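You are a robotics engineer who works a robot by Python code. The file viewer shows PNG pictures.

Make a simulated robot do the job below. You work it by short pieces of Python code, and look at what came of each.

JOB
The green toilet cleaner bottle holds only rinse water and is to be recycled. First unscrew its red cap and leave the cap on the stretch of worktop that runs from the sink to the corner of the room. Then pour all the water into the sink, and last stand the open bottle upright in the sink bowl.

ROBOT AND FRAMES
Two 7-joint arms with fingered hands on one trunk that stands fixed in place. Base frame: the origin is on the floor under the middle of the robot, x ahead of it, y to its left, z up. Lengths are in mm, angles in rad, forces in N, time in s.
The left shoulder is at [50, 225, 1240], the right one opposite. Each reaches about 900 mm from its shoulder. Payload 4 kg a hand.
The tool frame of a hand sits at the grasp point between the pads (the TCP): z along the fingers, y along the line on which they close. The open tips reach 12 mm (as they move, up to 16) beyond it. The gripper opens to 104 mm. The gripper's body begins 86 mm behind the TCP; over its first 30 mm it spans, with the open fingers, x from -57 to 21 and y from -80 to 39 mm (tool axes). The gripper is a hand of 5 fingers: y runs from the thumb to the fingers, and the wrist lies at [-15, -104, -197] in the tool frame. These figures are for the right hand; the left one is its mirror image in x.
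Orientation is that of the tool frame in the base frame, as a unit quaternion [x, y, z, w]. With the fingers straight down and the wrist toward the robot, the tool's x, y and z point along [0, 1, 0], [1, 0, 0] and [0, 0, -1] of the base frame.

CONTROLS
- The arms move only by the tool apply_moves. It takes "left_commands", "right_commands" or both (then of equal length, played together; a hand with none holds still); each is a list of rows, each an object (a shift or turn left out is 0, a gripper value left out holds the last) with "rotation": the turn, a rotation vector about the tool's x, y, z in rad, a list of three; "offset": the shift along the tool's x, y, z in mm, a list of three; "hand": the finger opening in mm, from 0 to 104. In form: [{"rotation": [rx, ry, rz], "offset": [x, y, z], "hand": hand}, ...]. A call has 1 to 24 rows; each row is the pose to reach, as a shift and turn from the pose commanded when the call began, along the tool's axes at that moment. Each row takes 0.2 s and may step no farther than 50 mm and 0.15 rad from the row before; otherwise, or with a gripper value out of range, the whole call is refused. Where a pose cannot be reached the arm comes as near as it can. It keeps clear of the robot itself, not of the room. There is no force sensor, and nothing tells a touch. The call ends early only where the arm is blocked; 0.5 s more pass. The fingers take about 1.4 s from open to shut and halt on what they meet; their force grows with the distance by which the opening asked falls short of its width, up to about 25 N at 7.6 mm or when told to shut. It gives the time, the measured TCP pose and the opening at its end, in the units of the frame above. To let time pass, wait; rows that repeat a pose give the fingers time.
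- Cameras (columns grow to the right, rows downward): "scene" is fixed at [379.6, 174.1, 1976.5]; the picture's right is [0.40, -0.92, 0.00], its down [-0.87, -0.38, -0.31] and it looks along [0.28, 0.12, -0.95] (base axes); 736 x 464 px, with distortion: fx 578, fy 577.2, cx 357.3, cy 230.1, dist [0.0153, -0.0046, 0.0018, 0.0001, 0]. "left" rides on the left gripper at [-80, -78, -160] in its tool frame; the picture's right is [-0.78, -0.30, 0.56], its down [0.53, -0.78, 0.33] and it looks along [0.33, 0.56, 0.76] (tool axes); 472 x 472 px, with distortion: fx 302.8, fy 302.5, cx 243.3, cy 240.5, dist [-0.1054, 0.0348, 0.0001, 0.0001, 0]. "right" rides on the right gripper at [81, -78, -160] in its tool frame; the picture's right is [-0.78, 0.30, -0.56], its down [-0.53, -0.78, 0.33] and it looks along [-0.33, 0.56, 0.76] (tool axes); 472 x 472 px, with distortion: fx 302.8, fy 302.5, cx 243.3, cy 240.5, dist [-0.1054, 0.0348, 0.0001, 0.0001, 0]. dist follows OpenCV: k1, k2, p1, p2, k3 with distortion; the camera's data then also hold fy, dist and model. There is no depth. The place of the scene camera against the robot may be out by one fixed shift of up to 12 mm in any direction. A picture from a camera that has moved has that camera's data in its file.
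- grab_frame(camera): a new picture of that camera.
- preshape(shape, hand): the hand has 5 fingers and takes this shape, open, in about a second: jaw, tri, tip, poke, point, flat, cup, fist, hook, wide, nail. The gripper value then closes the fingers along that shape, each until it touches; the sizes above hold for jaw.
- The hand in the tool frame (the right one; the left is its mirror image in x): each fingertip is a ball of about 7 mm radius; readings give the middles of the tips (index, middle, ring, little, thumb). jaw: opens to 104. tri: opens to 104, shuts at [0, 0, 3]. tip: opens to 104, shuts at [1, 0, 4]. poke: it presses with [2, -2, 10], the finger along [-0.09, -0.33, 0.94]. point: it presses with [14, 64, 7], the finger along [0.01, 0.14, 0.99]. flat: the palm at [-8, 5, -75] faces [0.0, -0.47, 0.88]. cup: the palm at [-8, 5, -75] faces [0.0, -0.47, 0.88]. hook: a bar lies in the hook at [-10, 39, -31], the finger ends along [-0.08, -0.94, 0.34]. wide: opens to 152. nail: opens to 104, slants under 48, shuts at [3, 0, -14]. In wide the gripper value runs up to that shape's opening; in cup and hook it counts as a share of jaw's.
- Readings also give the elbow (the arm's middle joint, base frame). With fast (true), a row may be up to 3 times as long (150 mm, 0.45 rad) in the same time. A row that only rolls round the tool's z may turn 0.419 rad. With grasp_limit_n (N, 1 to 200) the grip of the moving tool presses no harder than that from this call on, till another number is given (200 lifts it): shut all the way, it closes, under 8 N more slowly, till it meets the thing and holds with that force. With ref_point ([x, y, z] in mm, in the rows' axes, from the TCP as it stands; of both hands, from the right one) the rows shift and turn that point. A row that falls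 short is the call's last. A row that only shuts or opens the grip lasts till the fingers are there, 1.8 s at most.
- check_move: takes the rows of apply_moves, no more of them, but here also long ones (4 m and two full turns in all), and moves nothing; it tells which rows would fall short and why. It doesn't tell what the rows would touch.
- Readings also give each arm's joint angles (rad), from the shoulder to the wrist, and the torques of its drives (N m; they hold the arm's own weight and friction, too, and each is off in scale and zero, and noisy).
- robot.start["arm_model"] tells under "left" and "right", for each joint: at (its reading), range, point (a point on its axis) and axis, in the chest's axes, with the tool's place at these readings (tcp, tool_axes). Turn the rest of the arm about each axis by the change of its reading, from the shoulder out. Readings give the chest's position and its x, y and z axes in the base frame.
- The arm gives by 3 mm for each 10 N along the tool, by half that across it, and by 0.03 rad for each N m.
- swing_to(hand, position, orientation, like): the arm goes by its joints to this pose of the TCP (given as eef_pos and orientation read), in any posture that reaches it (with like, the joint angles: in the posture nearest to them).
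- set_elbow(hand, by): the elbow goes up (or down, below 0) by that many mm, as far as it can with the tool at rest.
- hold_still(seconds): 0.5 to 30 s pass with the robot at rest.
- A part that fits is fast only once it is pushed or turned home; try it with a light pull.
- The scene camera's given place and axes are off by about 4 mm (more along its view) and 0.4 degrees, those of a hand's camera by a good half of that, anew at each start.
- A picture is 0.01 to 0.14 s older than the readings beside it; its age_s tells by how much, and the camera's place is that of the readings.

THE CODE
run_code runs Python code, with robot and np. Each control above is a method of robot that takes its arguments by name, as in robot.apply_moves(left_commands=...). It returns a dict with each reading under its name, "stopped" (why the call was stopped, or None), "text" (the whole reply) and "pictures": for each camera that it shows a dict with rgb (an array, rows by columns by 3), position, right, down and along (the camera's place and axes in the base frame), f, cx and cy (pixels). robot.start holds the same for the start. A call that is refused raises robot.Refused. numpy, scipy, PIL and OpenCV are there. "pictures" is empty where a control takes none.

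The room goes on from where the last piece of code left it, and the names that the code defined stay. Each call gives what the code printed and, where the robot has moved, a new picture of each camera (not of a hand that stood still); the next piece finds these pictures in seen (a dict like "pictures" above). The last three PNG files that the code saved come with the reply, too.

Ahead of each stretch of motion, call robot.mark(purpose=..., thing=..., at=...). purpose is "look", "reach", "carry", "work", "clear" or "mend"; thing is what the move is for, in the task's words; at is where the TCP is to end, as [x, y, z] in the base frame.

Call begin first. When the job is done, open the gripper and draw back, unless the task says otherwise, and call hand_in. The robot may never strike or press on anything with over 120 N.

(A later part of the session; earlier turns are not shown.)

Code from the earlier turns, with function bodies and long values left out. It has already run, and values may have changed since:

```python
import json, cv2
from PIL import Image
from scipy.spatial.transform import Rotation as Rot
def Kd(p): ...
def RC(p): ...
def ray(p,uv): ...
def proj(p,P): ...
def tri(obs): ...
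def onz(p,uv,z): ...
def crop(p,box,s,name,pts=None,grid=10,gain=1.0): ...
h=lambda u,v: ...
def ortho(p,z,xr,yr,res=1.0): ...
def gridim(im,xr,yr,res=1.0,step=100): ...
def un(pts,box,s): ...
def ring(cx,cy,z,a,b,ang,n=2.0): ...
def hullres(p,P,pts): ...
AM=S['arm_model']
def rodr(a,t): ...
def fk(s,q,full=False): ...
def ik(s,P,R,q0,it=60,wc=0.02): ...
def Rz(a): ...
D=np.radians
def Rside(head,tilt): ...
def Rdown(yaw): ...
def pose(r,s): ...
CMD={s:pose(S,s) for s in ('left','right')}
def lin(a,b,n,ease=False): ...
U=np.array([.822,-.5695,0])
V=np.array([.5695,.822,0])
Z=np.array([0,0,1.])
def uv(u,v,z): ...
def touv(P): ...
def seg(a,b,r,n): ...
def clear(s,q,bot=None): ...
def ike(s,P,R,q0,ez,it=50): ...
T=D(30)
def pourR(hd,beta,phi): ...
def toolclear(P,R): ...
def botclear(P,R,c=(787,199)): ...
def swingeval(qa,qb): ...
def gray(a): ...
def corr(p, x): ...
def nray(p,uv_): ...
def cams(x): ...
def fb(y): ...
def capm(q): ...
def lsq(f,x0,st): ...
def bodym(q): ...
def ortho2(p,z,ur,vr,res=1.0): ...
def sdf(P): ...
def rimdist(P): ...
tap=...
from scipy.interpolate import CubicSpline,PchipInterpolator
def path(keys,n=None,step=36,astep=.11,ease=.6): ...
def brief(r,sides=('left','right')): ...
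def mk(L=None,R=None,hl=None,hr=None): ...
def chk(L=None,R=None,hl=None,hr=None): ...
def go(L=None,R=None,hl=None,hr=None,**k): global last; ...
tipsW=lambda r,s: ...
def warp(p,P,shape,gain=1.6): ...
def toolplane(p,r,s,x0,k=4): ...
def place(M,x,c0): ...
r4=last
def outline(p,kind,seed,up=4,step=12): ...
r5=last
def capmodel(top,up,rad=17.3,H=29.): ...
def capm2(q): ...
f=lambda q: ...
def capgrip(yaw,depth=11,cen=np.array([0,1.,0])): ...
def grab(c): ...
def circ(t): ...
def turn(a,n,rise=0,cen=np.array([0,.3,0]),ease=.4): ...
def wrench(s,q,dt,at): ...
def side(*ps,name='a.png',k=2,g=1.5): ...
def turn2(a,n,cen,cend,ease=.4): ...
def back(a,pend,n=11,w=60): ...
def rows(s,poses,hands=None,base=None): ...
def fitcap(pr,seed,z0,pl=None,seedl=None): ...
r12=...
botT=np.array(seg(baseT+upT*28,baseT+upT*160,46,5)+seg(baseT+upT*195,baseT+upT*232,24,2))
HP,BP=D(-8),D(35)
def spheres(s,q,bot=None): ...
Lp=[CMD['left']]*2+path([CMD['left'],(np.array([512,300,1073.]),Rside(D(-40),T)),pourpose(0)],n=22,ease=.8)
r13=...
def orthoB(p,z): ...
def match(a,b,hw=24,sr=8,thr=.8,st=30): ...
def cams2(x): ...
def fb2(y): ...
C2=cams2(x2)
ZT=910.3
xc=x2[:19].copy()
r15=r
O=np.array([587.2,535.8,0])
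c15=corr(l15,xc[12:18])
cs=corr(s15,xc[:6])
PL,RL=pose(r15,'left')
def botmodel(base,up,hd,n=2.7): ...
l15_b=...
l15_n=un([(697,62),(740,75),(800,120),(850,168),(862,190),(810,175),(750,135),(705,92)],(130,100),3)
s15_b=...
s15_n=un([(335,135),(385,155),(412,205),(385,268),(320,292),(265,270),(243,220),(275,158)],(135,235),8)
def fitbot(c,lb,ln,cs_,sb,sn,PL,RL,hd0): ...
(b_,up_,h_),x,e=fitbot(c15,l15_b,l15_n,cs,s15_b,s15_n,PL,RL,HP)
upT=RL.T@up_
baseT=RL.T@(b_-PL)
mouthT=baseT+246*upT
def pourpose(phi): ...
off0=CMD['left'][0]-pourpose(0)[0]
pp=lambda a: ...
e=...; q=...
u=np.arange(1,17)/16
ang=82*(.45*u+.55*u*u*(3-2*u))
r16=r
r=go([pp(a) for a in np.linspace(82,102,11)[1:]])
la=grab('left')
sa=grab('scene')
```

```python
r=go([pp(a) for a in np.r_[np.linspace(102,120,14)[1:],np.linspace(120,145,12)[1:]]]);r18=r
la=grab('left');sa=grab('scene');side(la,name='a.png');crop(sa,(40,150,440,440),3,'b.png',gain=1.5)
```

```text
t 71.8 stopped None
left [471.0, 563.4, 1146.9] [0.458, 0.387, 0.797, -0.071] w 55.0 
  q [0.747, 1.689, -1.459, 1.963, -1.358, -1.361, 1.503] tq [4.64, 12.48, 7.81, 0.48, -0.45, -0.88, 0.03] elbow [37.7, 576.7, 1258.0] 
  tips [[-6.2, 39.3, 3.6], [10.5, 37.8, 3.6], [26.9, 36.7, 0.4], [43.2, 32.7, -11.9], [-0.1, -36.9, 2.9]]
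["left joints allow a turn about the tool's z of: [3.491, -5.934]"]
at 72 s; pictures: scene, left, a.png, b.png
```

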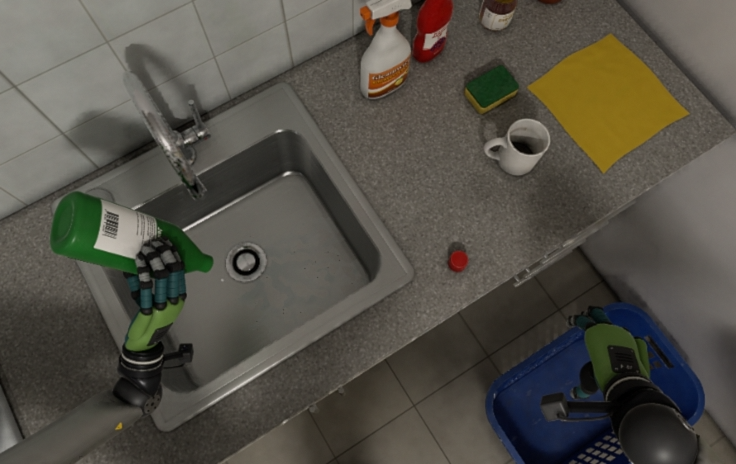

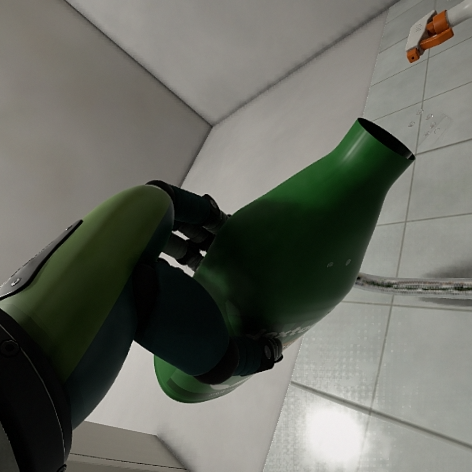

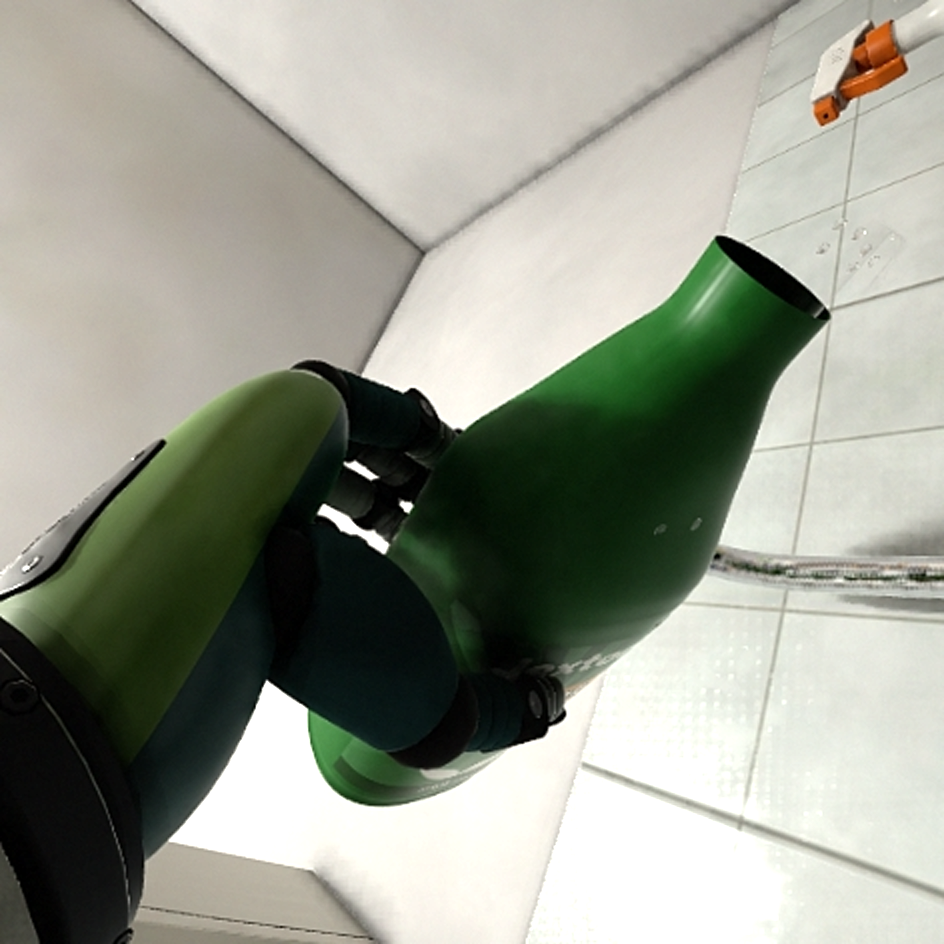

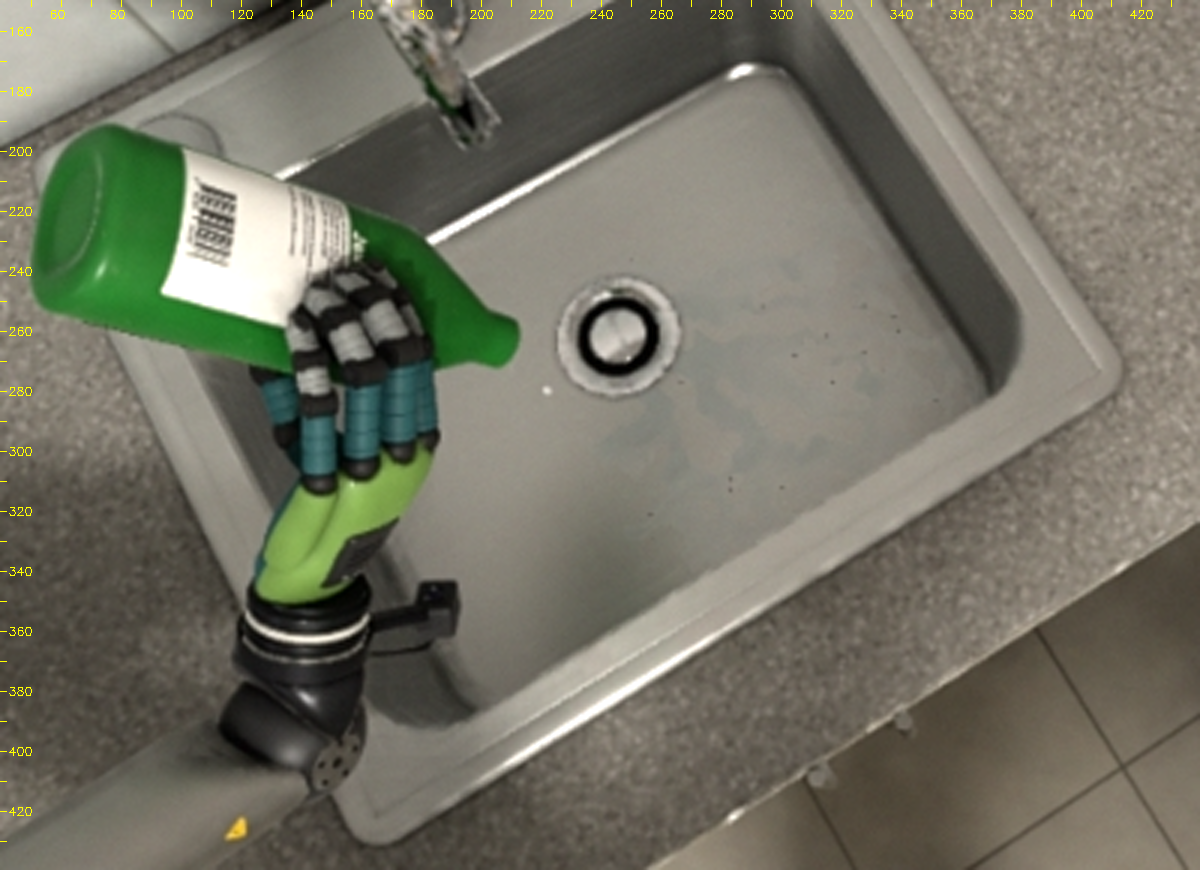

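```python
r=robot.hold_still(seconds=3);last=r;brief(r,['left'])
la=grab('left');lb=grab('left');sa=grab('scene')
A=[crop(p,(310,60,472,230),4,'a.png',gain=1.4) for p in (la,lb)];Image.fromarray(np.hstack(A)).save('a.png');crop(sa,(40,150,440,440),3,'b.png',gain=1.5)
```

```text
t 75.1 stopped None
left [471.0, 563.3, 1146.9] [0.457, 0.388, 0.797, -0.072] w 55.0 
  q [0.747, 1.689, -1.461, 1.963, -1.358, -1.363, 1.503] tq [4.89, 13.15, 7.72, 0.4, -0.41, -0.84, -0.06] elbow [37.7, 576.7, 1258.0] 
  tips [[-6.2, 39.3, 3.6], [10.5, 37.8, 3.6], [26.9, 36.7, 0.4], [43.2, 32.7, -11.9], [-0.1, -36.9, 2.9]]
at 75 s; pictures: scene, a.png, b.png
```

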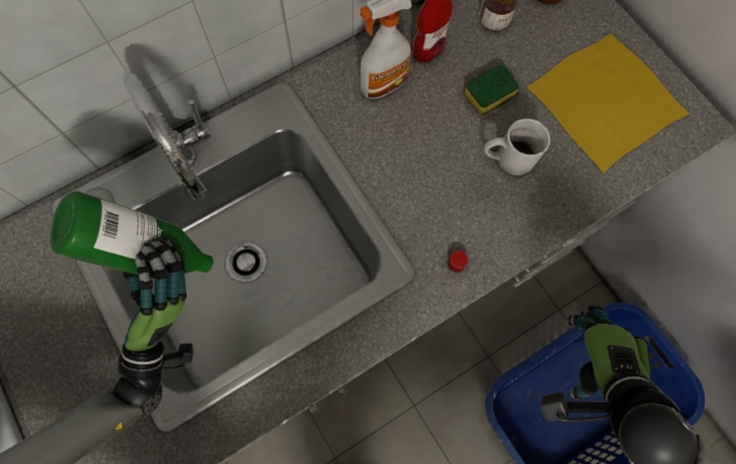

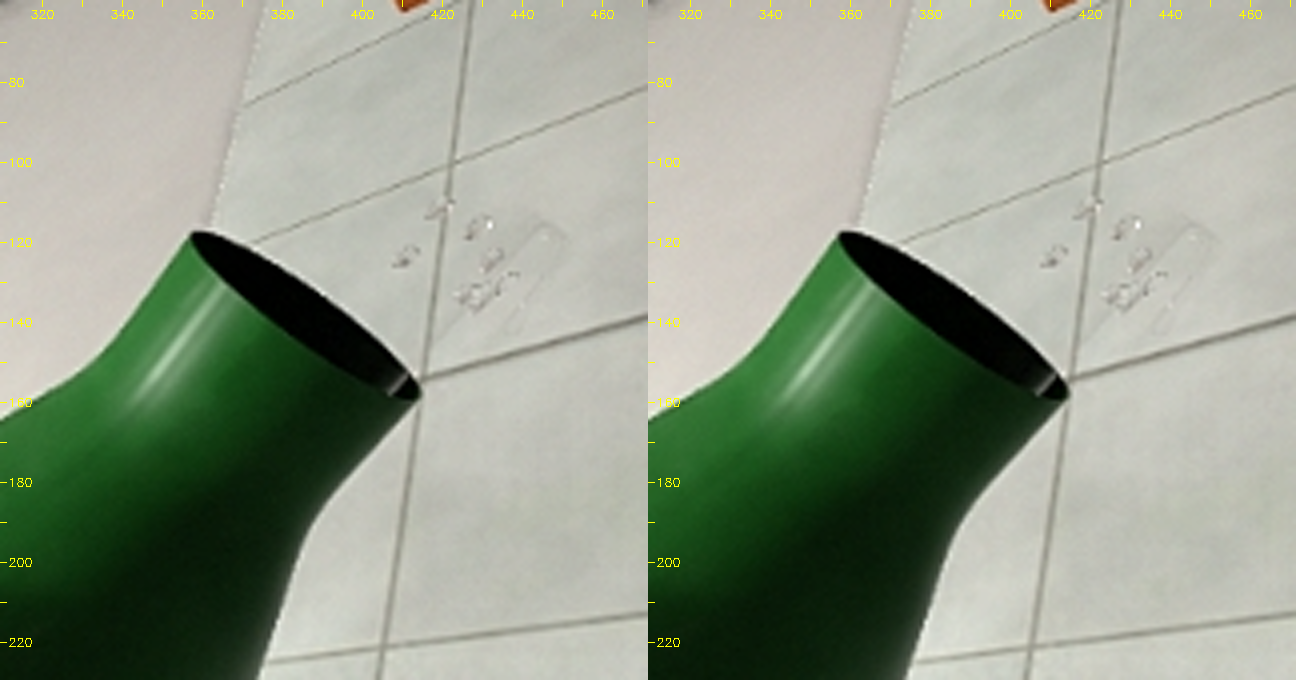

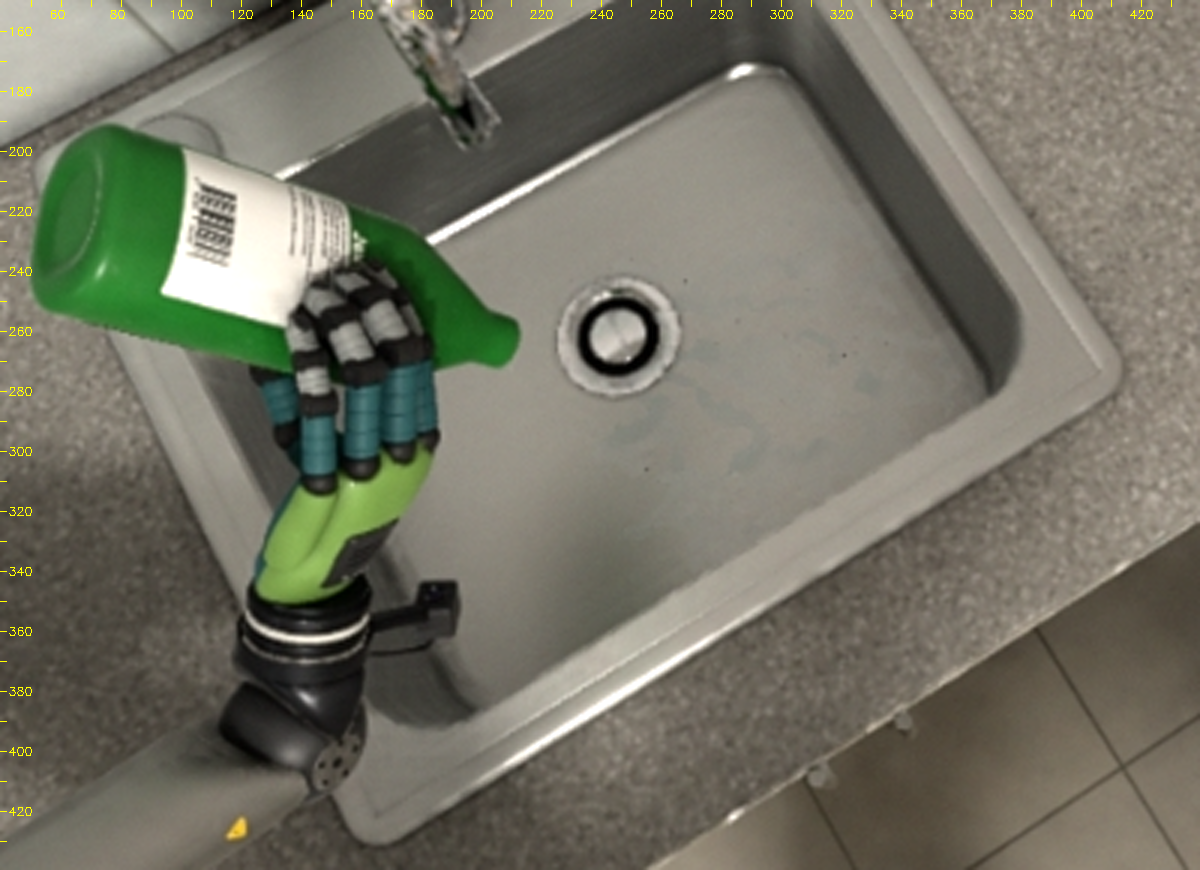

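```python
def follow(s,q,poses,sub=3):
    q=np.array(q,float);rg=np.array(AM[s]['range']);out=[]
    for P,R in poses:
        for k in range(8):
            p,Rt,pts,ax=fk(s,q,True);e=np.r_[(P-p)/300,Rot.from_matrix(R@Rt.T).as_rotvec()]
            J=np.vstack([np.cross(ax,p-pts).T/300,ax.T]);w=np.ones(7)
            for _ in range(3):
                Jw=J*w;dq=w*(Jw.T@np.linalg.solve(Jw@Jw.T+1e-4*np.eye(6),e));bad=((q+dq>rg[:,1])&(dq>0))|((q+dq<rg[:,0])&(dq<0))
                if not (bad&(w>0)).any():break
                w[bad]=0
            q=np.clip(q+dq*(.4 if k<3 else 1),rg[:,0],rg[:,1])
        out.append((q.copy(),np.linalg.norm(fk(s,q)[0]-P)))
    return out
print(follow('left',r12['left_joint angles'],Lp)[-1],r13['left_joint angles'])
print(follow('left',r15['left_joint angles'],[pp(a) for a in np.linspace(3,82,30)])[-1],r16['left_joint angles'])
print(follow('left',r16['left_joint angles'],[pp(a) for a in np.linspace(84,145,30)])[-1],r18['left_joint angles'])
print(follow('left',r4['left_joint angles'],lin(pose(r4,'left'),pose(r5,'left'),20))[-1],r5['left_joint angles'])
```

```text
(array([ 1.06,  1.81, -1.46,  2.35,  0.09, -1.06,  3.  ]), np.float64(5.684341886080802e-14)) [1.031, 1.812, -1.443, 2.344, 0.082, -1.058, 3.018]
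(array([ 0.81,  1.57, -1.58,  1.96, -0.79, -1.6 ,  2.3 ]), np.float64(2.604892696897332e-13)) [0.778, 1.566, -1.548, 1.963, -0.789, -1.606, 2.297]
(array([ 0.78,  1.69, -1.49,  1.97, -1.36, -1.36,  1.5 ]), np.float64(3.06111178766429e-13)) [0.747, 1.689, -1.459, 1.963, -1.358, -1.361, 1.503]
(array([ 0.7 ,  0.99, -0.96,  2.37,  0.26, -0.98,  2.22]), np.float64(1.7112135109858138e-13)) [0.71, 0.984, -0.97, 2.368, 0.251, -0.979, 2.227]
at 75 s; pictures: none, as the robot has not moved
```

```python
def Rupr(hd,up=None):
    up=upT if up is None else up
    R=Rside(hd,T);v=R@up;ax=np.cross(v,Z);return rodr(ax,np.arcsin(np.linalg.norm(ax)))@R
def Rk(hd,phi):
    R,p=pourR(D(hd),D(15),0);return rodr(np.cross(Z,p),D(phi))@Rupr(D(hd))
botT=np.array(seg(baseT+upT*42,baseT+upT*160,45,5)+seg(baseT+upT*195,baseT+upT*230,22,2))
def sdf(P):
    Q=touv(P);u,v,z=Q.T
    hor=np.maximum(rimdist(P),-350-v);hz=z-(ZT+3)
    d=np.where((hor>0)&(hz>0),np.hypot(hor,hz),np.maximum(hor,hz))
    d=np.where(v>-350,np.minimum(d,z-740),d);d=np.minimum(d,270-v)
    dt=np.linalg.norm(np.atleast_2d(P)[:,None]-tap[None],axis=2).min(1)-16
    return d,dt
HF=-38;Rf=Rupr(D(HF));BF=uv(128,-25,740.5);Pf=BF-Rf@baseT;print(Pf,touv(Pf))
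keys=[CMD['left'],(uv(-100,-65,1095),Rk(-5,102)),(uv(-45,-85,1055),Rk(-18,52)),(uv(45,-82,1010),Rk(-32,13)),(uv(105,-42,950),Rk(-38,1)),(Pf+Z*30,Rf)]
Lb=path(keys,n=32,ease=.35);print(max(Rot.from_matrix(a[1].T@b[1]).magnitude() for a,b in zip([CMD['left']]+Lb,Lb)))
qn=np.array(last['left_joint angles'])
for ez in (None,1150,1090):
    q0=qn if ez is None else ike('left',*CMD['left'],qn,ez)[0];print('--',ez,q0,clear('left',q0,botT))
    for i,(q,e) in enumerate(follow('left',q0,Lb+lin(Lb[-1],(Pf,Rf),2))):
        if i%3==0:print(i,q.round(1),round(e),fk('left',q,True)[2][3].round(),clear('left',q,botT),int(rimdist(fk('left',q)[0]+fk('left',q)[1]@mouthT)[0]))
```

```text
[668.49 448.36 868.06] [[116.61 -25.58 868.06]]
0.1042735176419917
-- None [ 0.75  1.69 -1.46  1.96 -1.36 -1.36  1.5 ] {'hand': (88, 70), 'cam': (51, 235), 'arm': (80, 263), 'bot': (187, 48)}
0 [ 0.7  1.7 -1.5  2.  -1.3 -1.4  1.5] 0 [  38.  574. 1255.] {'hand': (87, 71), 'cam': (48, 237), 'arm': (79, 264), 'bot': (184, 49)} 137
3 [ 0.7  1.7 -1.5  2.  -1.3 -1.4  1.7] 0 [  45.  575. 1246.] {'hand': (77, 76), 'cam': (39, 247), 'arm': (69, 270), 'bot': (170, 52)} 117
6 [ 0.7  1.6 -1.5  2.  -1.2 -1.5  1.8] 0 [  52.  575. 1238.] {'hand': (71, 80), 'cam': (46, 255), 'arm': (63, 277), 'bot': (161, 57)} 94
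9 [ 0.7  1.6 -1.5  2.1 -1.1 -1.5  2. ] 0 [  57.  575. 1234.] {'hand': (71, 82), 'cam': (66, 262), 'arm': (63, 285), 'bot': (159, 61)} 73
12 [ 0.8  1.6 -1.5  2.1 -0.9 -1.5  2.3] 0 [  59.  575. 1231.] {'hand': (79, 79), 'cam': (98, 265), 'arm': (71, 287), 'bot': (136, 61)} 58
15 [ 0.8  1.6 -1.5  2.2 -0.8 -1.4  2.5] 0 [  62.  575. 1230.] {'hand': (92, 67), 'cam': (134, 260), 'arm': (84, 282), 'bot': (129, 58)} 53
18 [ 0.8  1.6 -1.4  2.2 -0.6 -1.3  2.7] 0 [  64.  574. 1229.] {'hand': (104, 55), 'cam': (143, 250), 'arm': (95, 272), 'bot': (141, 64)} 58
21 [ 0.8  1.5 -1.4  2.1 -0.5 -1.1  2.8] 0 [  73.  574. 1222.] {'hand': (104, 53), 'cam': (147, 232), 'arm': (105, 253), 'bot': (125, 75)} 70
24 [ 0.9  1.5 -1.4  2.  -0.4 -0.8  2.9] 0 [  89.  572. 1211.] {'hand': (99, 48), 'cam': (146, 198), 'arm': (107, 215), 'bot': (109, 81)} 99
27 [ 0.8  1.3 -1.3  1.7 -0.3 -0.5  3. ] 0 [ 127.  561. 1176.] {'hand': (101, 69), 'cam': (141, 129), 'arm': (93, 151), 'bot': (91, 96)} 133
30 [ 0.7  1.2 -1.1  1.5 -0.4 -0.3  3. ] 0 [ 157.  537. 1122.] {'hand': (77, 122), 'cam': (127, 97), 'arm': (68, 140), 'bot': (47, 129)} 105
33 [ 0.5  1.  -0.9  1.3 -0.5 -0.2  3. ] 0 [ 158.  514. 1072.] {'hand': (57, 152), 'cam': (115, 116), 'arm': (35, 170), 'bot': (-2, 162)} 103
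-- 1150 [ 2.06  1.84 -2.53  1.97 -1.51 -1.09  1.46] {'hand': (102, 69), 'cam': (69, 219), 'arm': (94, 255), 'bot': (208, 46)}
0 [ 2.   1.8 -2.6  2.  -1.5 -1.1  1.5] 0 [  -6.  567. 1193.] {'hand': (87, 71), 'cam': (48, 237), 'arm': (79, 264), 'bot': (184, 49)} 137
3 [ 1.9  1.7 -2.6  2.  -1.3 -1.3  1.6] 0 [  13.  572. 1207.] {'hand': (77, 76), 'cam': (39, 247), 'arm': (69, 270), 'bot': (170, 52)} 117
6 [ 1.9  1.7 -2.6  2.  -1.2 -1.4  1.8] 0 [  33.  574. 1216.] {'hand': (71, 80), 'cam': (46, 255), 'arm': (63, 277), 'bot': (161, 57)} 94
9 [ 1.8  1.6 -2.6  2.1 -1.1 -1.5  2. ] 0 [  44.  574. 1220.] {'hand': (71, 82), 'cam': (66, 262), 'arm': (63, 285), 'bot': (159, 61)} 73
12 [ 1.9  1.6 -2.6  2.1 -0.9 -1.5  2.2] 0 [  51.  574. 1222.] {'hand': (79, 79), 'cam': (98, 265), 'arm': (71, 287), 'bot': (136, 61)} 58
15 [ 1.9  1.6 -2.6  2.2 -0.8 -1.4  2.4] 0 [  57.  575. 1223.] {'hand': (92, 67), 'cam': (134, 260), 'arm': (84, 282), 'bot': (129, 58)} 53
18 [ 1.9  1.6 -2.5  2.2 -0.7 -1.3  2.7] 0 [  62.  574. 1226.] {'hand': (104, 55), 'cam': (143, 250), 'arm': (95, 272), 'bot': (141, 64)} 58
21 [ 1.9  1.5 -2.5  2.1 -0.5 -1.1  2.9] 0 [  80.  574. 1233.] {'hand': (104, 53), 'cam': (147, 232), 'arm': (105, 253), 'bot': (125, 75)} 70
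24 [ 1.4  1.5 -2.   2.  -0.4 -0.8  3. ] 0 [  97.  572. 1225.] {'hand': (99, 48), 'cam': (146, 198), 'arm': (107, 215), 'bot': (109, 81)} 99
27 [ 0.8  1.3 -1.3  1.7 -0.3 -0.5  3. ] 0 [ 128.  561. 1177.] {'hand': (101, 69), 'cam': (141, 129), 'arm': (93, 151), 'bot': (91, 96)} 133
30 [ 0.7  1.2 -1.1  1.5 -0.4 -0.3  3. ] 0 [ 157.  537. 1122.] {'hand': (77, 122), 'cam': (127, 97), 'arm': (68, 140), 'bot': (47, 129)} 105
33 [ 0.5  1.  -0.9  1.3 -0.5 -0.2  3. ] 0 [ 158.  514. 1072.] {'hand': (57, 152), 'cam': (115, 116), 'arm': (35, 170), 'bot': (-2, 162)} 103
-- 1090 [ 2.35  2.05 -2.53  1.98 -1.67 -0.85  1.47] {'hand': (135, 90), 'cam': (112, 196), 'arm': (126, 251), 'bot': (233, 59)}
0 [ 2.   1.8 -2.6  2.  -1.5 -1.1  1.5] 0 [  -6.  567. 1193.] {'hand': (87, 71), 'cam': (48, 237), 'arm': (79, 264), 'bot': (184, 49)} 137
3 [ 1.9  1.7 -2.6  2.  -1.3 -1.3  1.6] 0 [  13.  572. 1207.] {'hand': (77, 76), 'cam': (39, 247), 'arm': (69, 270), 'bot': (170, 52)} 117
6 [ 1.9  1.7 -2.6  2.  -1.2 -1.4  1.8] 0 [  33.  574. 1216.] {'hand': (71, 80), 'cam': (46, 255), 'arm': (63, 277), 'bot': (161, 57)} 94
9 [ 1.8  1.6 -2.6  2.1 -1.1 -1.5  2. ] 0 [  44.  574. 1220.] {'hand': (71, 82), 'cam': (66, 262), 'arm': (63, 285), 'bot': (159, 61)} 73
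12 [ 1.9  1.6 -2.6  2.1 -0.9 -1.5  2.2] 0 [  51.  574. 1222.] {'hand': (79, 79), 'cam': (98, 265), 'arm': (71, 287), 'bot': (136, 61)} 58
15 [ 1.9  1.6 -2.6  2.2 -0.8 -1.4  2.4] 0 [  57.  575. 1223.] {'hand': (92, 67), 'cam': (134, 260), 'arm': (84, 282), 'bot': (129, 58)} 53
18 [ 1.9  1.6 -2.5  2.2 -0.7 -1.3  2.7] 0 [  62.  574. 1226.] {'hand': (104, 55), 'cam': (143, 250), 'arm': (95, 272), 'bot': (141, 64)} 58
21 [ 1.9  1.5 -2.5  2.1 -0.5 -1.1  2.9] 0 [  80.  574. 1233.] {'hand': (104, 53), 'cam': (147, 232), 'arm': (105, 253), 'bot': (125, 75)} 70
24 [ 1.4  1.5 -2.   2.  -0.4 -0.8  3. ] 0 [  97.  572. 1225.] {'hand': (99, 48), 'cam': (146, 198), 'arm': (107, 215), 'bot': (109, 81)} 99
27 [ 0.8  1.3 -1.3  1.7 -0.3 -0.5  3. ] 0 [ 128.  561. 1177.] {'hand': (101, 69), 'cam': (141, 129), 'arm': (93, 151), 'bot': (91, 96)} 133
30 [ 0.7  1.2 -1.1  1.5 -0.4 -0.3  3. ] 0 [ 157.  537. 1122.] {'hand': (77, 122), 'cam': (127, 97), 'arm': (68, 140), 'bot': (47, 129)} 105
33 [ 0.5  1.  -0.9  1.3 -0.5 -0.2  3. ] 0 [ 158.  514. 1072.] {'hand': (57, 152), 'cam': (115, 116), 'arm': (35, 170), 'bot': (-2, 162)} 103
at 75 s; pictures: none, as the robot has not moved
```

```python
def plan(u,v,hf):
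    Rf=Rupr(D(hf));BF=uv(u,v,740.5);Pf=BF-Rf@baseT;uf,vf,_=touv(Pf)[0]
    keys=[CMD['left'],(uv(-100,-58,1098),Rk(-3,102)),(uv(-50,-80,1055),Rk(hf*.4,52)),(uv(40,-82,1005),Rk(hf*.8,13)),(uv(uf-12,(vf-82)/2+8,945),Rk(hf,1)),(Pf+Z*28,Rf)]
    return path(keys,n=24,ease=.2),Pf,Rf
for u,v,hf in ((128,-25,-38),(128,0,-30),(130,20,-25),(130,40,-20),(120,50,-15),(110,70,-10),(135,-40,-55),(135,-70,-65)):
    Lb,Pf,Rf=plan(u,v,hf);F=follow('left',qn,Lb+lin(Lb[-1],(Pf,Rf),2));Q=np.array([f[0] for f in F])
    cl=[clear('left',q,botT) for q in Q]
    print((u,v,hf),Q[-1].round(2),'maxdq',np.abs(np.diff(Q,axis=0)).max().round(2),'atlimit',(Q[:,6]>2.995).sum(),'err',round(max(f[1] for f in F),1),{k:(min(c[k][0] for c in cl[:24 if k=='bot' else 99]),min(c[k][1] for c in cl)) for k in cl[0]},fk('left',Q[-1],True)[2][3].round())
```

```text
(128, -25, -38) [ 0.51  1.01 -0.88  1.3  -0.5  -0.21  3.  ] maxdq 0.17 atlimit 7 err 0.0 {'hand': (57, 51), 'cam': (41, 100), 'arm': (35, 141), 'bot': (25, 48)} [ 158.  514. 1072.]
(128, 0, -30) [ 0.58  1.   -0.96  1.28 -0.43 -0.36  3.  ] maxdq 0.16 atlimit 6 err 0.0 {'hand': (55, 53), 'cam': (41, 94), 'arm': (35, 144), 'bot': (25, 48)} [ 171.  509. 1075.]
(130, 20, -25) [ 0.63  0.97 -1.01  1.23 -0.38 -0.43  3.  ] maxdq 0.16 atlimit 5 err 0.0 {'hand': (59, 54), 'cam': (41, 87), 'arm': (38, 141), 'bot': (25, 48)} [ 184.  503. 1074.]
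(130, 40, -20) [ 0.68  0.94 -1.04  1.18 -0.34 -0.5   3.  ] maxdq 0.17 atlimit 5 err 0.0 {'hand': (50, 54), 'cam': (41, 80), 'arm': (41, 135), 'bot': (25, 48)} [ 197.  497. 1074.]
(120, 50, -15) [ 0.68  0.93 -1.05  1.19 -0.31 -0.6   3.  ] maxdq 0.17 atlimit 4 err 0.0 {'hand': (42, 55), 'cam': (41, 79), 'arm': (39, 137), 'bot': (25, 48)} [ 198.  495. 1073.]
(110, 70, -10) [ 0.71  0.91 -1.05  1.14 -0.29 -0.65  3.  ] maxdq 0.17 atlimit 5 err 0.0 {'hand': (24, 56), 'cam': (42, 69), 'arm': (42, 131), 'bot': (25, 48)} [ 205.  490. 1072.]
(135, -40, -55) [ 0.57  0.98 -0.87  1.11 -0.29  0.23  2.67] maxdq 1.73 atlimit 0 err 39.2 {'hand': (71, 25), 'cam': (41, 73), 'arm': (44, 112), 'bot': (25, 48)} [ 173.  507. 1072.]
(135, -70, -65) [ 0.52  0.94 -0.72  1.07 -0.58  0.45  2.8 ] maxdq 1.91 atlimit 5 err 12.8 {'hand': (62, 32), 'cam': (41, 68), 'arm': (38, 101), 'bot': (25, 48)} [ 171.  499. 1057.]
at 75 s; pictures: none, as the robot has not moved
```

```python
HF=-25;Lb,Pf,Rf=plan(128,20,HF)
print(max(Rot.from_matrix(a[1].T@b[1]).magnitude() for a,b in zip([CMD['left']]+Lb,Lb)),max(np.linalg.norm(a[0]-b[0]) for a,b in zip([CMD['left']]+Lb,Lb)),[round(float(np.linalg.norm(a[0]-b[0]))) for a,b in zip(Lb,Lb[1:])])
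robot.mark(purpose='carry',thing='green toilet cleaner bottle',at=Pf.round().tolist())
if chk(Lb): r=go(Lb);r20=r
```

```text
0.13313008124368123 41.02855627800034 [8, 8, 8, 8, 8, 8, 8, 9, 10, 11, 11, 12, 13, 16, 19, 20, 20, 21, 30, 41, 38, 33, 34]
every row is in reach
left fingertips at the last pose, as now bent (base frame): [[715.0, 517.0, 900.0], [708.0, 518.0, 885.0], [698.0, 522.0, 873.0], [680.0, 526.0, 865.0], [680.0, 448.0, 895.0]]
t 80.4 stopped None
left [692.2, 486.4, 894.4] [0.191, 0.83, -0.105, 0.514] w 55.0 
  q [0.74, 1.047, -1.152, 1.306, -0.318, -0.468, 3.033] tq [12.58, 11.8, 8.27, 1.29, -0.41, -0.2, -0.18] elbow [187.5, 521.1, 1104.5] 
  tips [[-4.7, 40.3, 4.5], [11.3, 37.5, 4.3], [26.9, 36.7, 0.4], [43.2, 32.7, -11.9], [-0.1, -36.9, 2.9]]
["left joints allow a turn about the tool's z of: [0.349, -2.269]"]
at 80 s; pictures: scene, left
```

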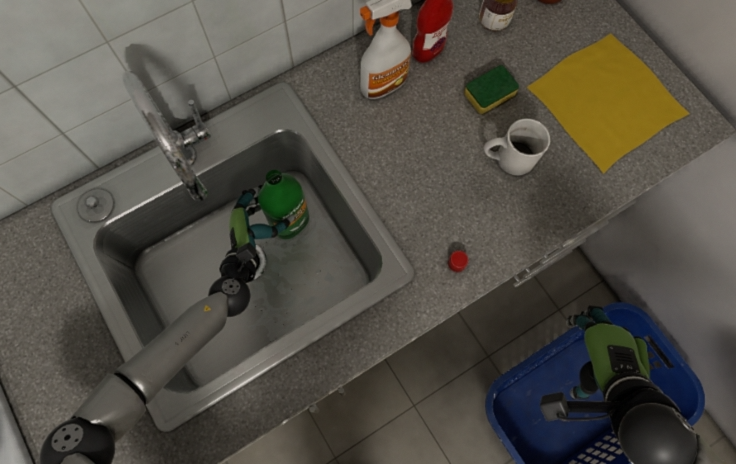

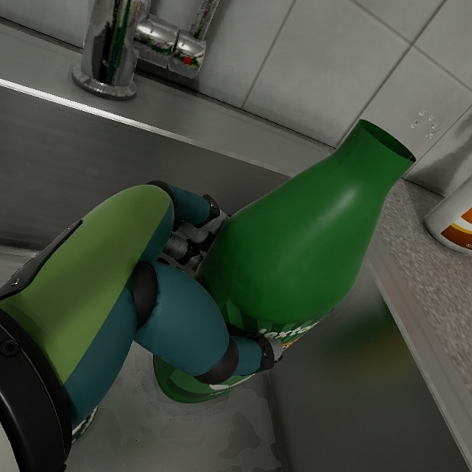

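```python
l20=seen['left'];s20=seen['scene'];c20=corr(l20,xc[12:18]);cs=corr(s20,xc[:6]);PL,RL=pose(r20,'left')
print(PL-CMD['left'][0],Rot.from_matrix(RL@CMD['left'][1].T).as_rotvec(degrees=True),'base',PL+RL@baseT,'up',RL@upT)
Mb,Nb=botmodel(PL+RL@baseT,RL@upT,D(HF))
crop(l20,(60,100,450,472),3,'a.png',gain=2.0,pts=proj(c20,np.r_[Mb,Nb]));crop(s20,(220,155,340,265),8,'b.png',gain=1.7,pts=proj(cs,np.r_[Mb,Nb]))
# drain ring against height
ims=[]
for z in (734,740,746):
    ims.append(np.hstack([warp(p,O+np.stack(np.meshgrid(np.arange(-60,60,.4),np.arange(60,-60,-.4)),-1).reshape(-1,2)@np.array([U,V])+z*Z,(300,300),1.4) for p in (C2['sc1'],C2['lc'],C2['rc'])]))
im=np.vstack(ims)
for i in range(3):
    for j in range(3):cv2.circle(im,(150+300*i,150+300*j),int(45/.4),(255,255,0),1)
Image.fromarray(im).save('c.png')
```

```text
[-0.81  3.38 -1.66] [ 0.06 -0.11 -0.17] base [703.22 482.82 766.86] up [-0. -0.  1.]
at 80 s; pictures: a.png, b.png, c.png
```

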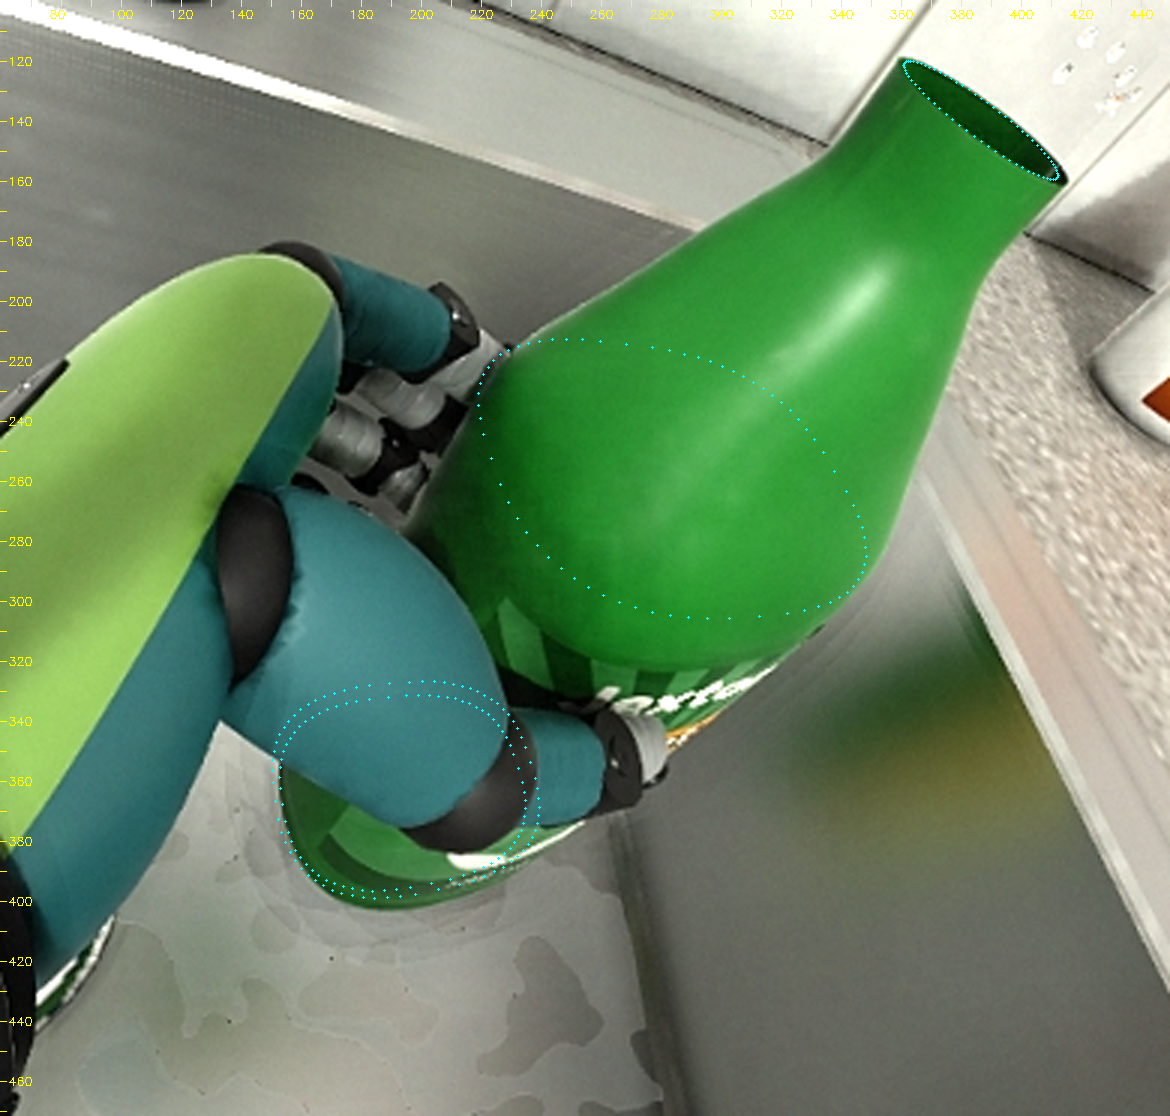

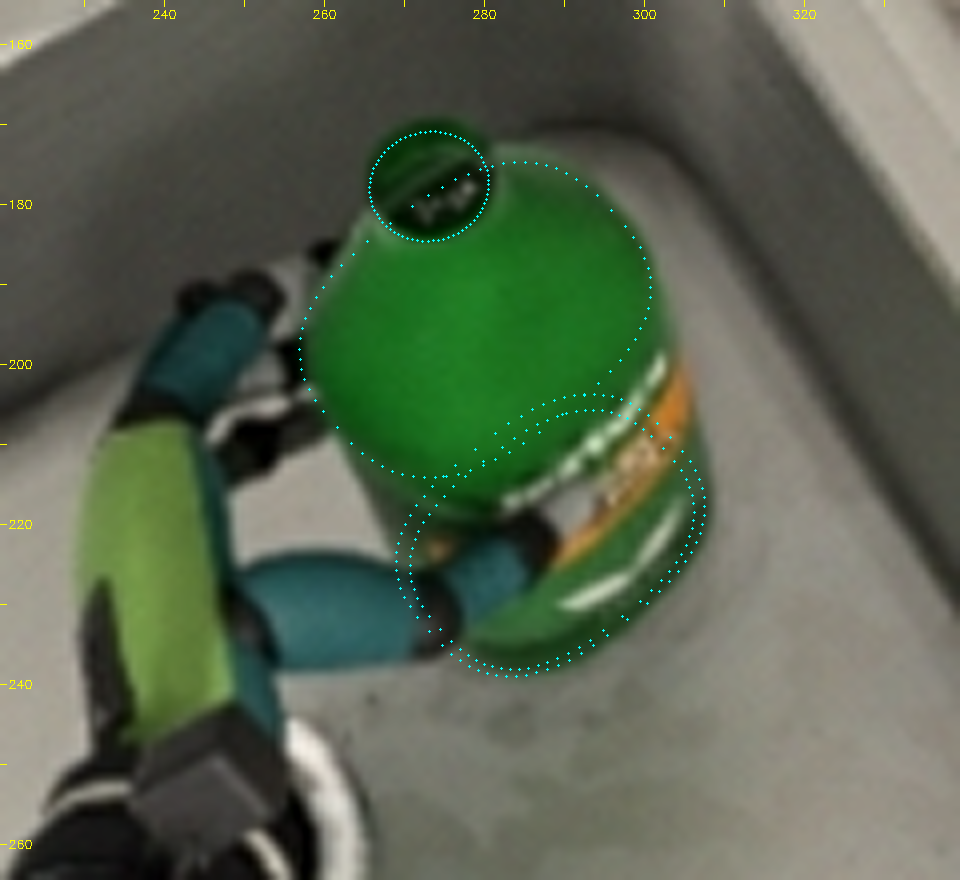

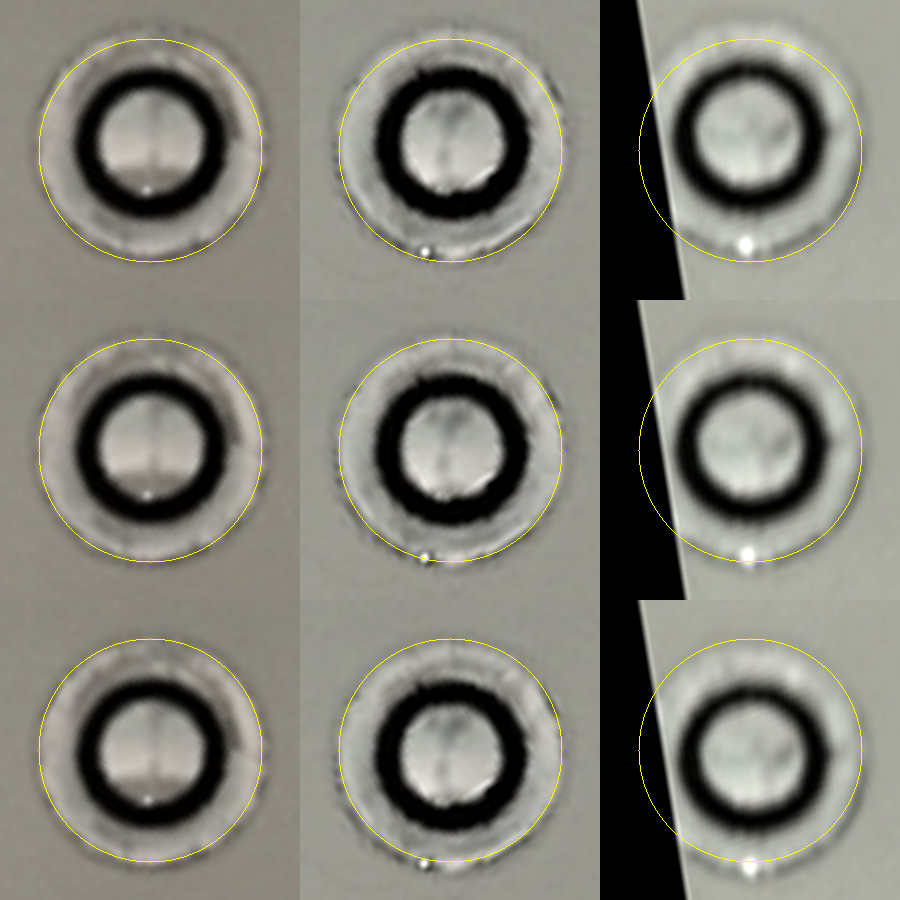

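```python
p,R=CMD['left'];Ld=[(p-Z*k,R) for k in (9,18,24,27.5,29.5)]
if chk(Ld):
    r=go(Ld);r21=r;l21=grab('left');s21=grab('scene')
    A=[crop(q,(100,300,330,472),4,'a.png',gain=2.0) for q in (l20,l21)];Image.fromarray(np.hstack(A)).save('a.png')
    A=[crop(q,(320,90,450,200),5,'b.png',gain=1.6) for q in (l20,l21)];Image.fromarray(np.hstack(A)).save('b.png')
```

```text
every row is in reach
left fingertips at the last pose, as now bent (base frame): [[715.0, 517.0, 870.0], [707.0, 519.0, 855.0], [698.0, 522.0, 843.0], [680.0, 526.0, 835.0], [680.0, 448.0, 865.0]]
t 81.9 stopped None
left [693.3, 482.9, 867.2] [0.188, 0.831, -0.105, 0.513] w 55.0 
  q [0.59, 0.953, -0.934, 1.232, -0.377, -0.426, 2.948] tq [10.22, 11.57, 7.09, 1.54, -0.42, -0.17, -0.14] elbow [179.5, 500.6, 1066.4] 
  tips [[-6.1, 39.4, 4.1], [11.6, 37.7, 3.7], [26.9, 36.7, 0.4], [43.2, 32.7, -11.9], [-0.1, -36.9, 2.9]]
["left joints allow a turn about the tool's z of: [0.175, -2.094]"]
at 82 s; pictures: scene, left, a.png, b.png
```

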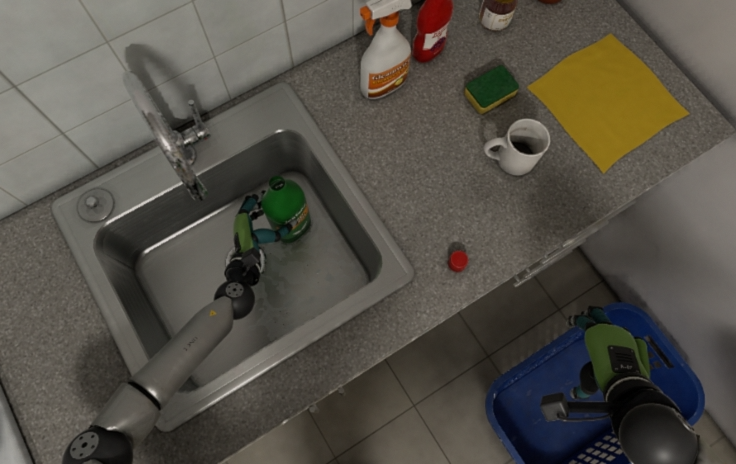

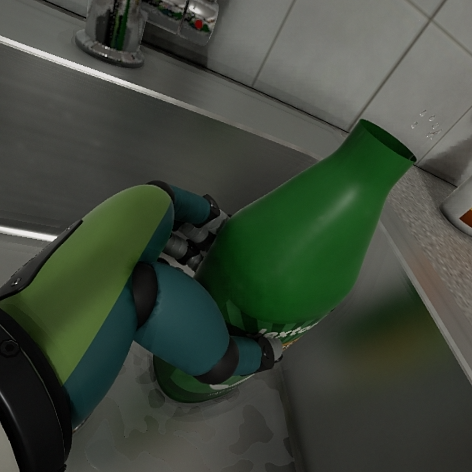

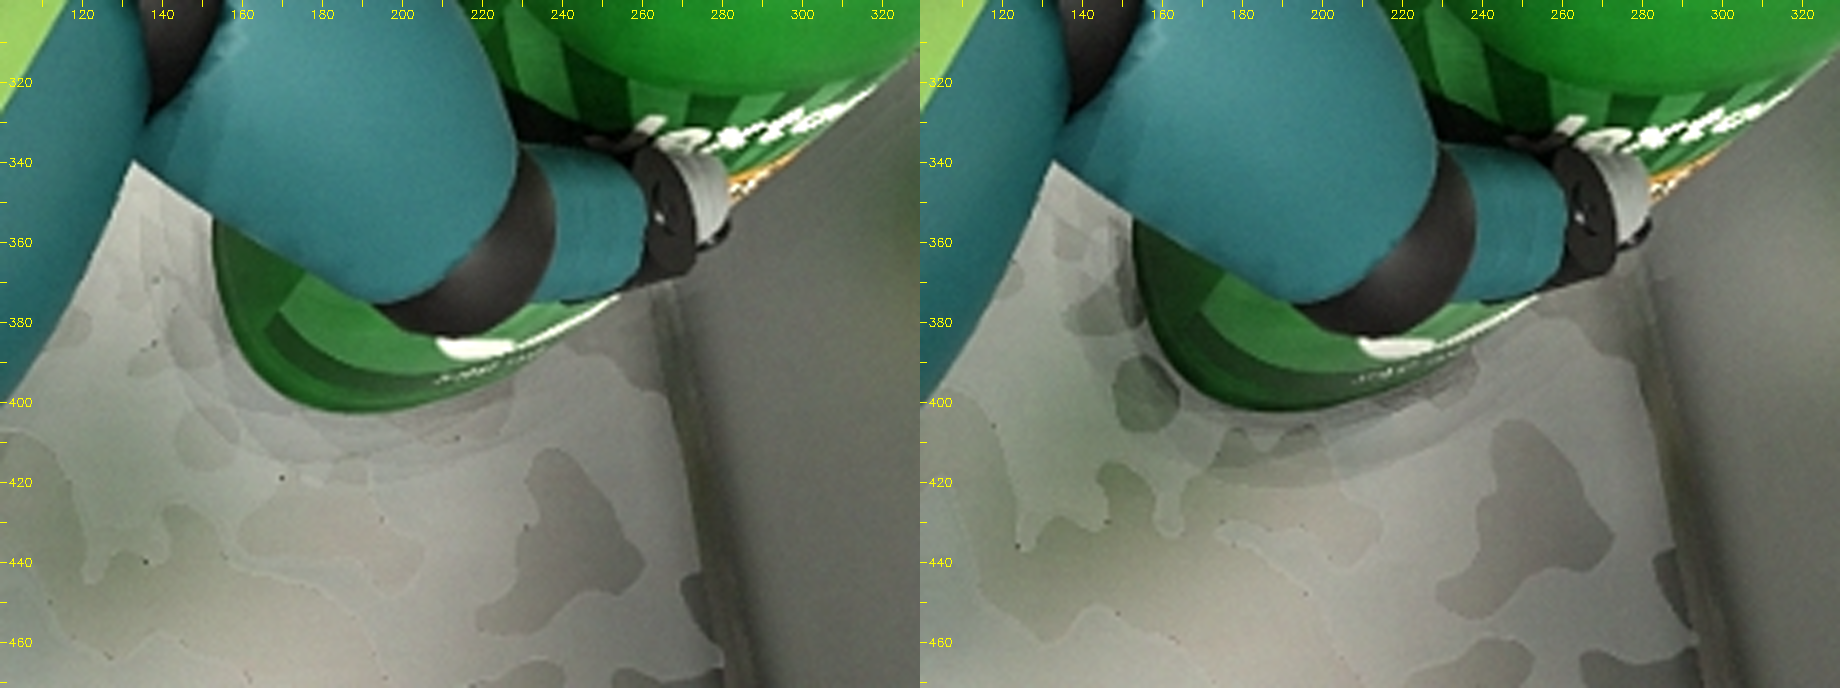

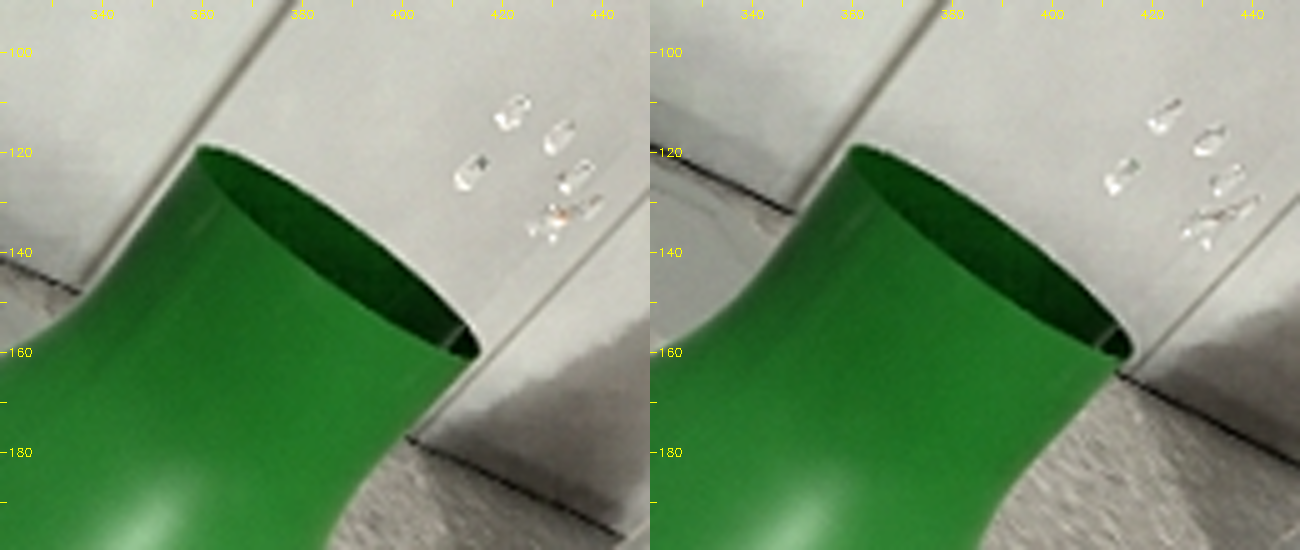

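```python
c21=corr(l21,xc[12:18])
for a,b in (((550,449),(1519-920,419)),((644,567),(1614-920,537)),((474,626),(1435-920,600)),((681,588),(1655-920,565))):
    print(tri([(c20,un([a],(100,300),4)[0]),(c21,un([b],(100,300),4)[0])]))
p,R=CMD['left'];p2=p-Z*1.5;dF=np.array([np.cos(D(HF)),np.sin(D(HF)),0])
Bst=pose(r21,'left')[0]+pose(r21,'left')[1]@baseT;print(Bst,touv(Bst))
Lo=path([(p2,R),(p2-dF*45+Z*16,R),(p2-dF*85+Z*65-V*12,R),(uv(10,-100,1020),Rupr(D(-30))),(uv(5,-200,1110),Rupr(D(-35)))],n=14,ease=.7)
for (q,e),(P,Rr_) in zip(follow('left',r21['left_joint angles'],Lo),Lo):
    tips=P+np.array([[-5,58,3],[11,59,4],[28,60,0],[43,57,-19],[0,-59,2],[0,-45,-25],[0,45,-25]])@Rr_.T-Bst
    a_,b_=tips@dF,tips@np.cross(Z,dF);ins=(np.abs(a_/50)**2.7+np.abs(b_/40.5)**2.7)**(1/2.7)
    print(P.round(),q.round(1),round(e),clear('left',q),ins.min().round(2))
chk(Lo)
```

```text
(array([716.95, 420.53, 747.2 ]), [1.4, 1.4])
(array([720.88, 385.87, 741.98]), [0.4, 0.4])
(array([683.83, 403.29, 729.87]), [0.6, 0.6])
(array([725.24, 375.49, 741.71]), [0.9, 0.9])
[703.92 479.06 739.63] [[128.26  19.83 739.63]]
[682. 489. 868.] [ 0.6  1.  -0.9  1.3 -0.4 -0.4  3. ] 0 {'hand': (58, 117), 'cam': (127, 103), 'arm': (36, 166)} 1.32
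[666. 497. 874.] [ 0.5  1.  -0.9  1.3 -0.4 -0.4  3. ] 0 {'hand': (58, 114), 'cam': (125, 102), 'arm': (39, 168)} 1.53
[647. 503. 885.] [ 0.5  1.1 -0.9  1.4 -0.4 -0.5  3. ] 0 {'hand': (57, 117), 'cam': (122, 103), 'arm': (44, 171)} 1.64
[627. 507. 907.] [ 0.4  1.2 -0.8  1.5 -0.3 -0.5  3. ] 0 {'hand': (62, 125), 'cam': (122, 104), 'arm': (53, 170)} 1.83
[607. 509. 933.] [ 0.3  1.3 -0.8  1.6 -0.3 -0.5  3. ] 0 {'hand': (74, 113), 'cam': (128, 112), 'arm': (66, 172)} 2.06
[586. 500. 958.] [ 0.2  1.4 -0.7  1.8 -0.2 -0.5  3. ] 0 {'hand': (87, 97), 'cam': (133, 130), 'arm': (79, 182)} 2.22
[566. 481. 983.] [ 0.   1.4 -0.5  1.9 -0.2 -0.6  3. ] 0 {'hand': (100, 77), 'cam': (140, 156), 'arm': (96, 197)} 2.36
[ 547.  458. 1008.] [-0.5  1.5  0.1  2.  -0.2 -0.6  3. ] 0 {'hand': (102, 67), 'cam': (153, 182), 'arm': (117, 215)} 2.5
[ 530.  439. 1032.] [-0.8  1.4  0.4  2.1 -0.  -0.6  2.8] 0 {'hand': (109, 69), 'cam': (172, 205), 'arm': (141, 234)} 2.74
[ 515.  421. 1054.] [-0.9  1.3  0.6  2.2  0.1 -0.7  2.6] 0 {'hand': (124, 78), 'cam': (193, 228), 'arm': (163, 254)} 3.04
[ 501.  403. 1073.] [-0.9  1.3  0.7  2.3  0.2 -0.7  2.5] 0 {'hand': (141, 94), 'cam': (213, 249), 'arm': (183, 271)} 3.37
[ 490.  388. 1090.] [-0.9  1.3  0.7  2.3  0.2 -0.7  2.5] 0 {'hand': (158, 110), 'cam': (229, 268), 'arm': (199, 286)} 3.68
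[ 482.  376. 1102.] [-0.9  1.3  0.8  2.4  0.3 -0.8  2.4] 0 {'hand': (162, 124), 'cam': (242, 281), 'arm': (204, 297)} 3.94
[ 477.  369. 1110.] [-0.9  1.3  0.8  2.4  0.3 -0.8  2.4] 0 {'hand': (166, 133), 'cam': (249, 288), 'arm': (204, 304)} 4.12
every row is in reach
left fingertips at the last pose, as now bent (base frame): [[505.0, 398.0, 1114.0], [498.0, 401.0, 1099.0], [489.0, 406.0, 1087.0], [472.0, 413.0, 1079.0], [459.0, 337.0, 1109.0]]
at 82 s; pictures: scene
```

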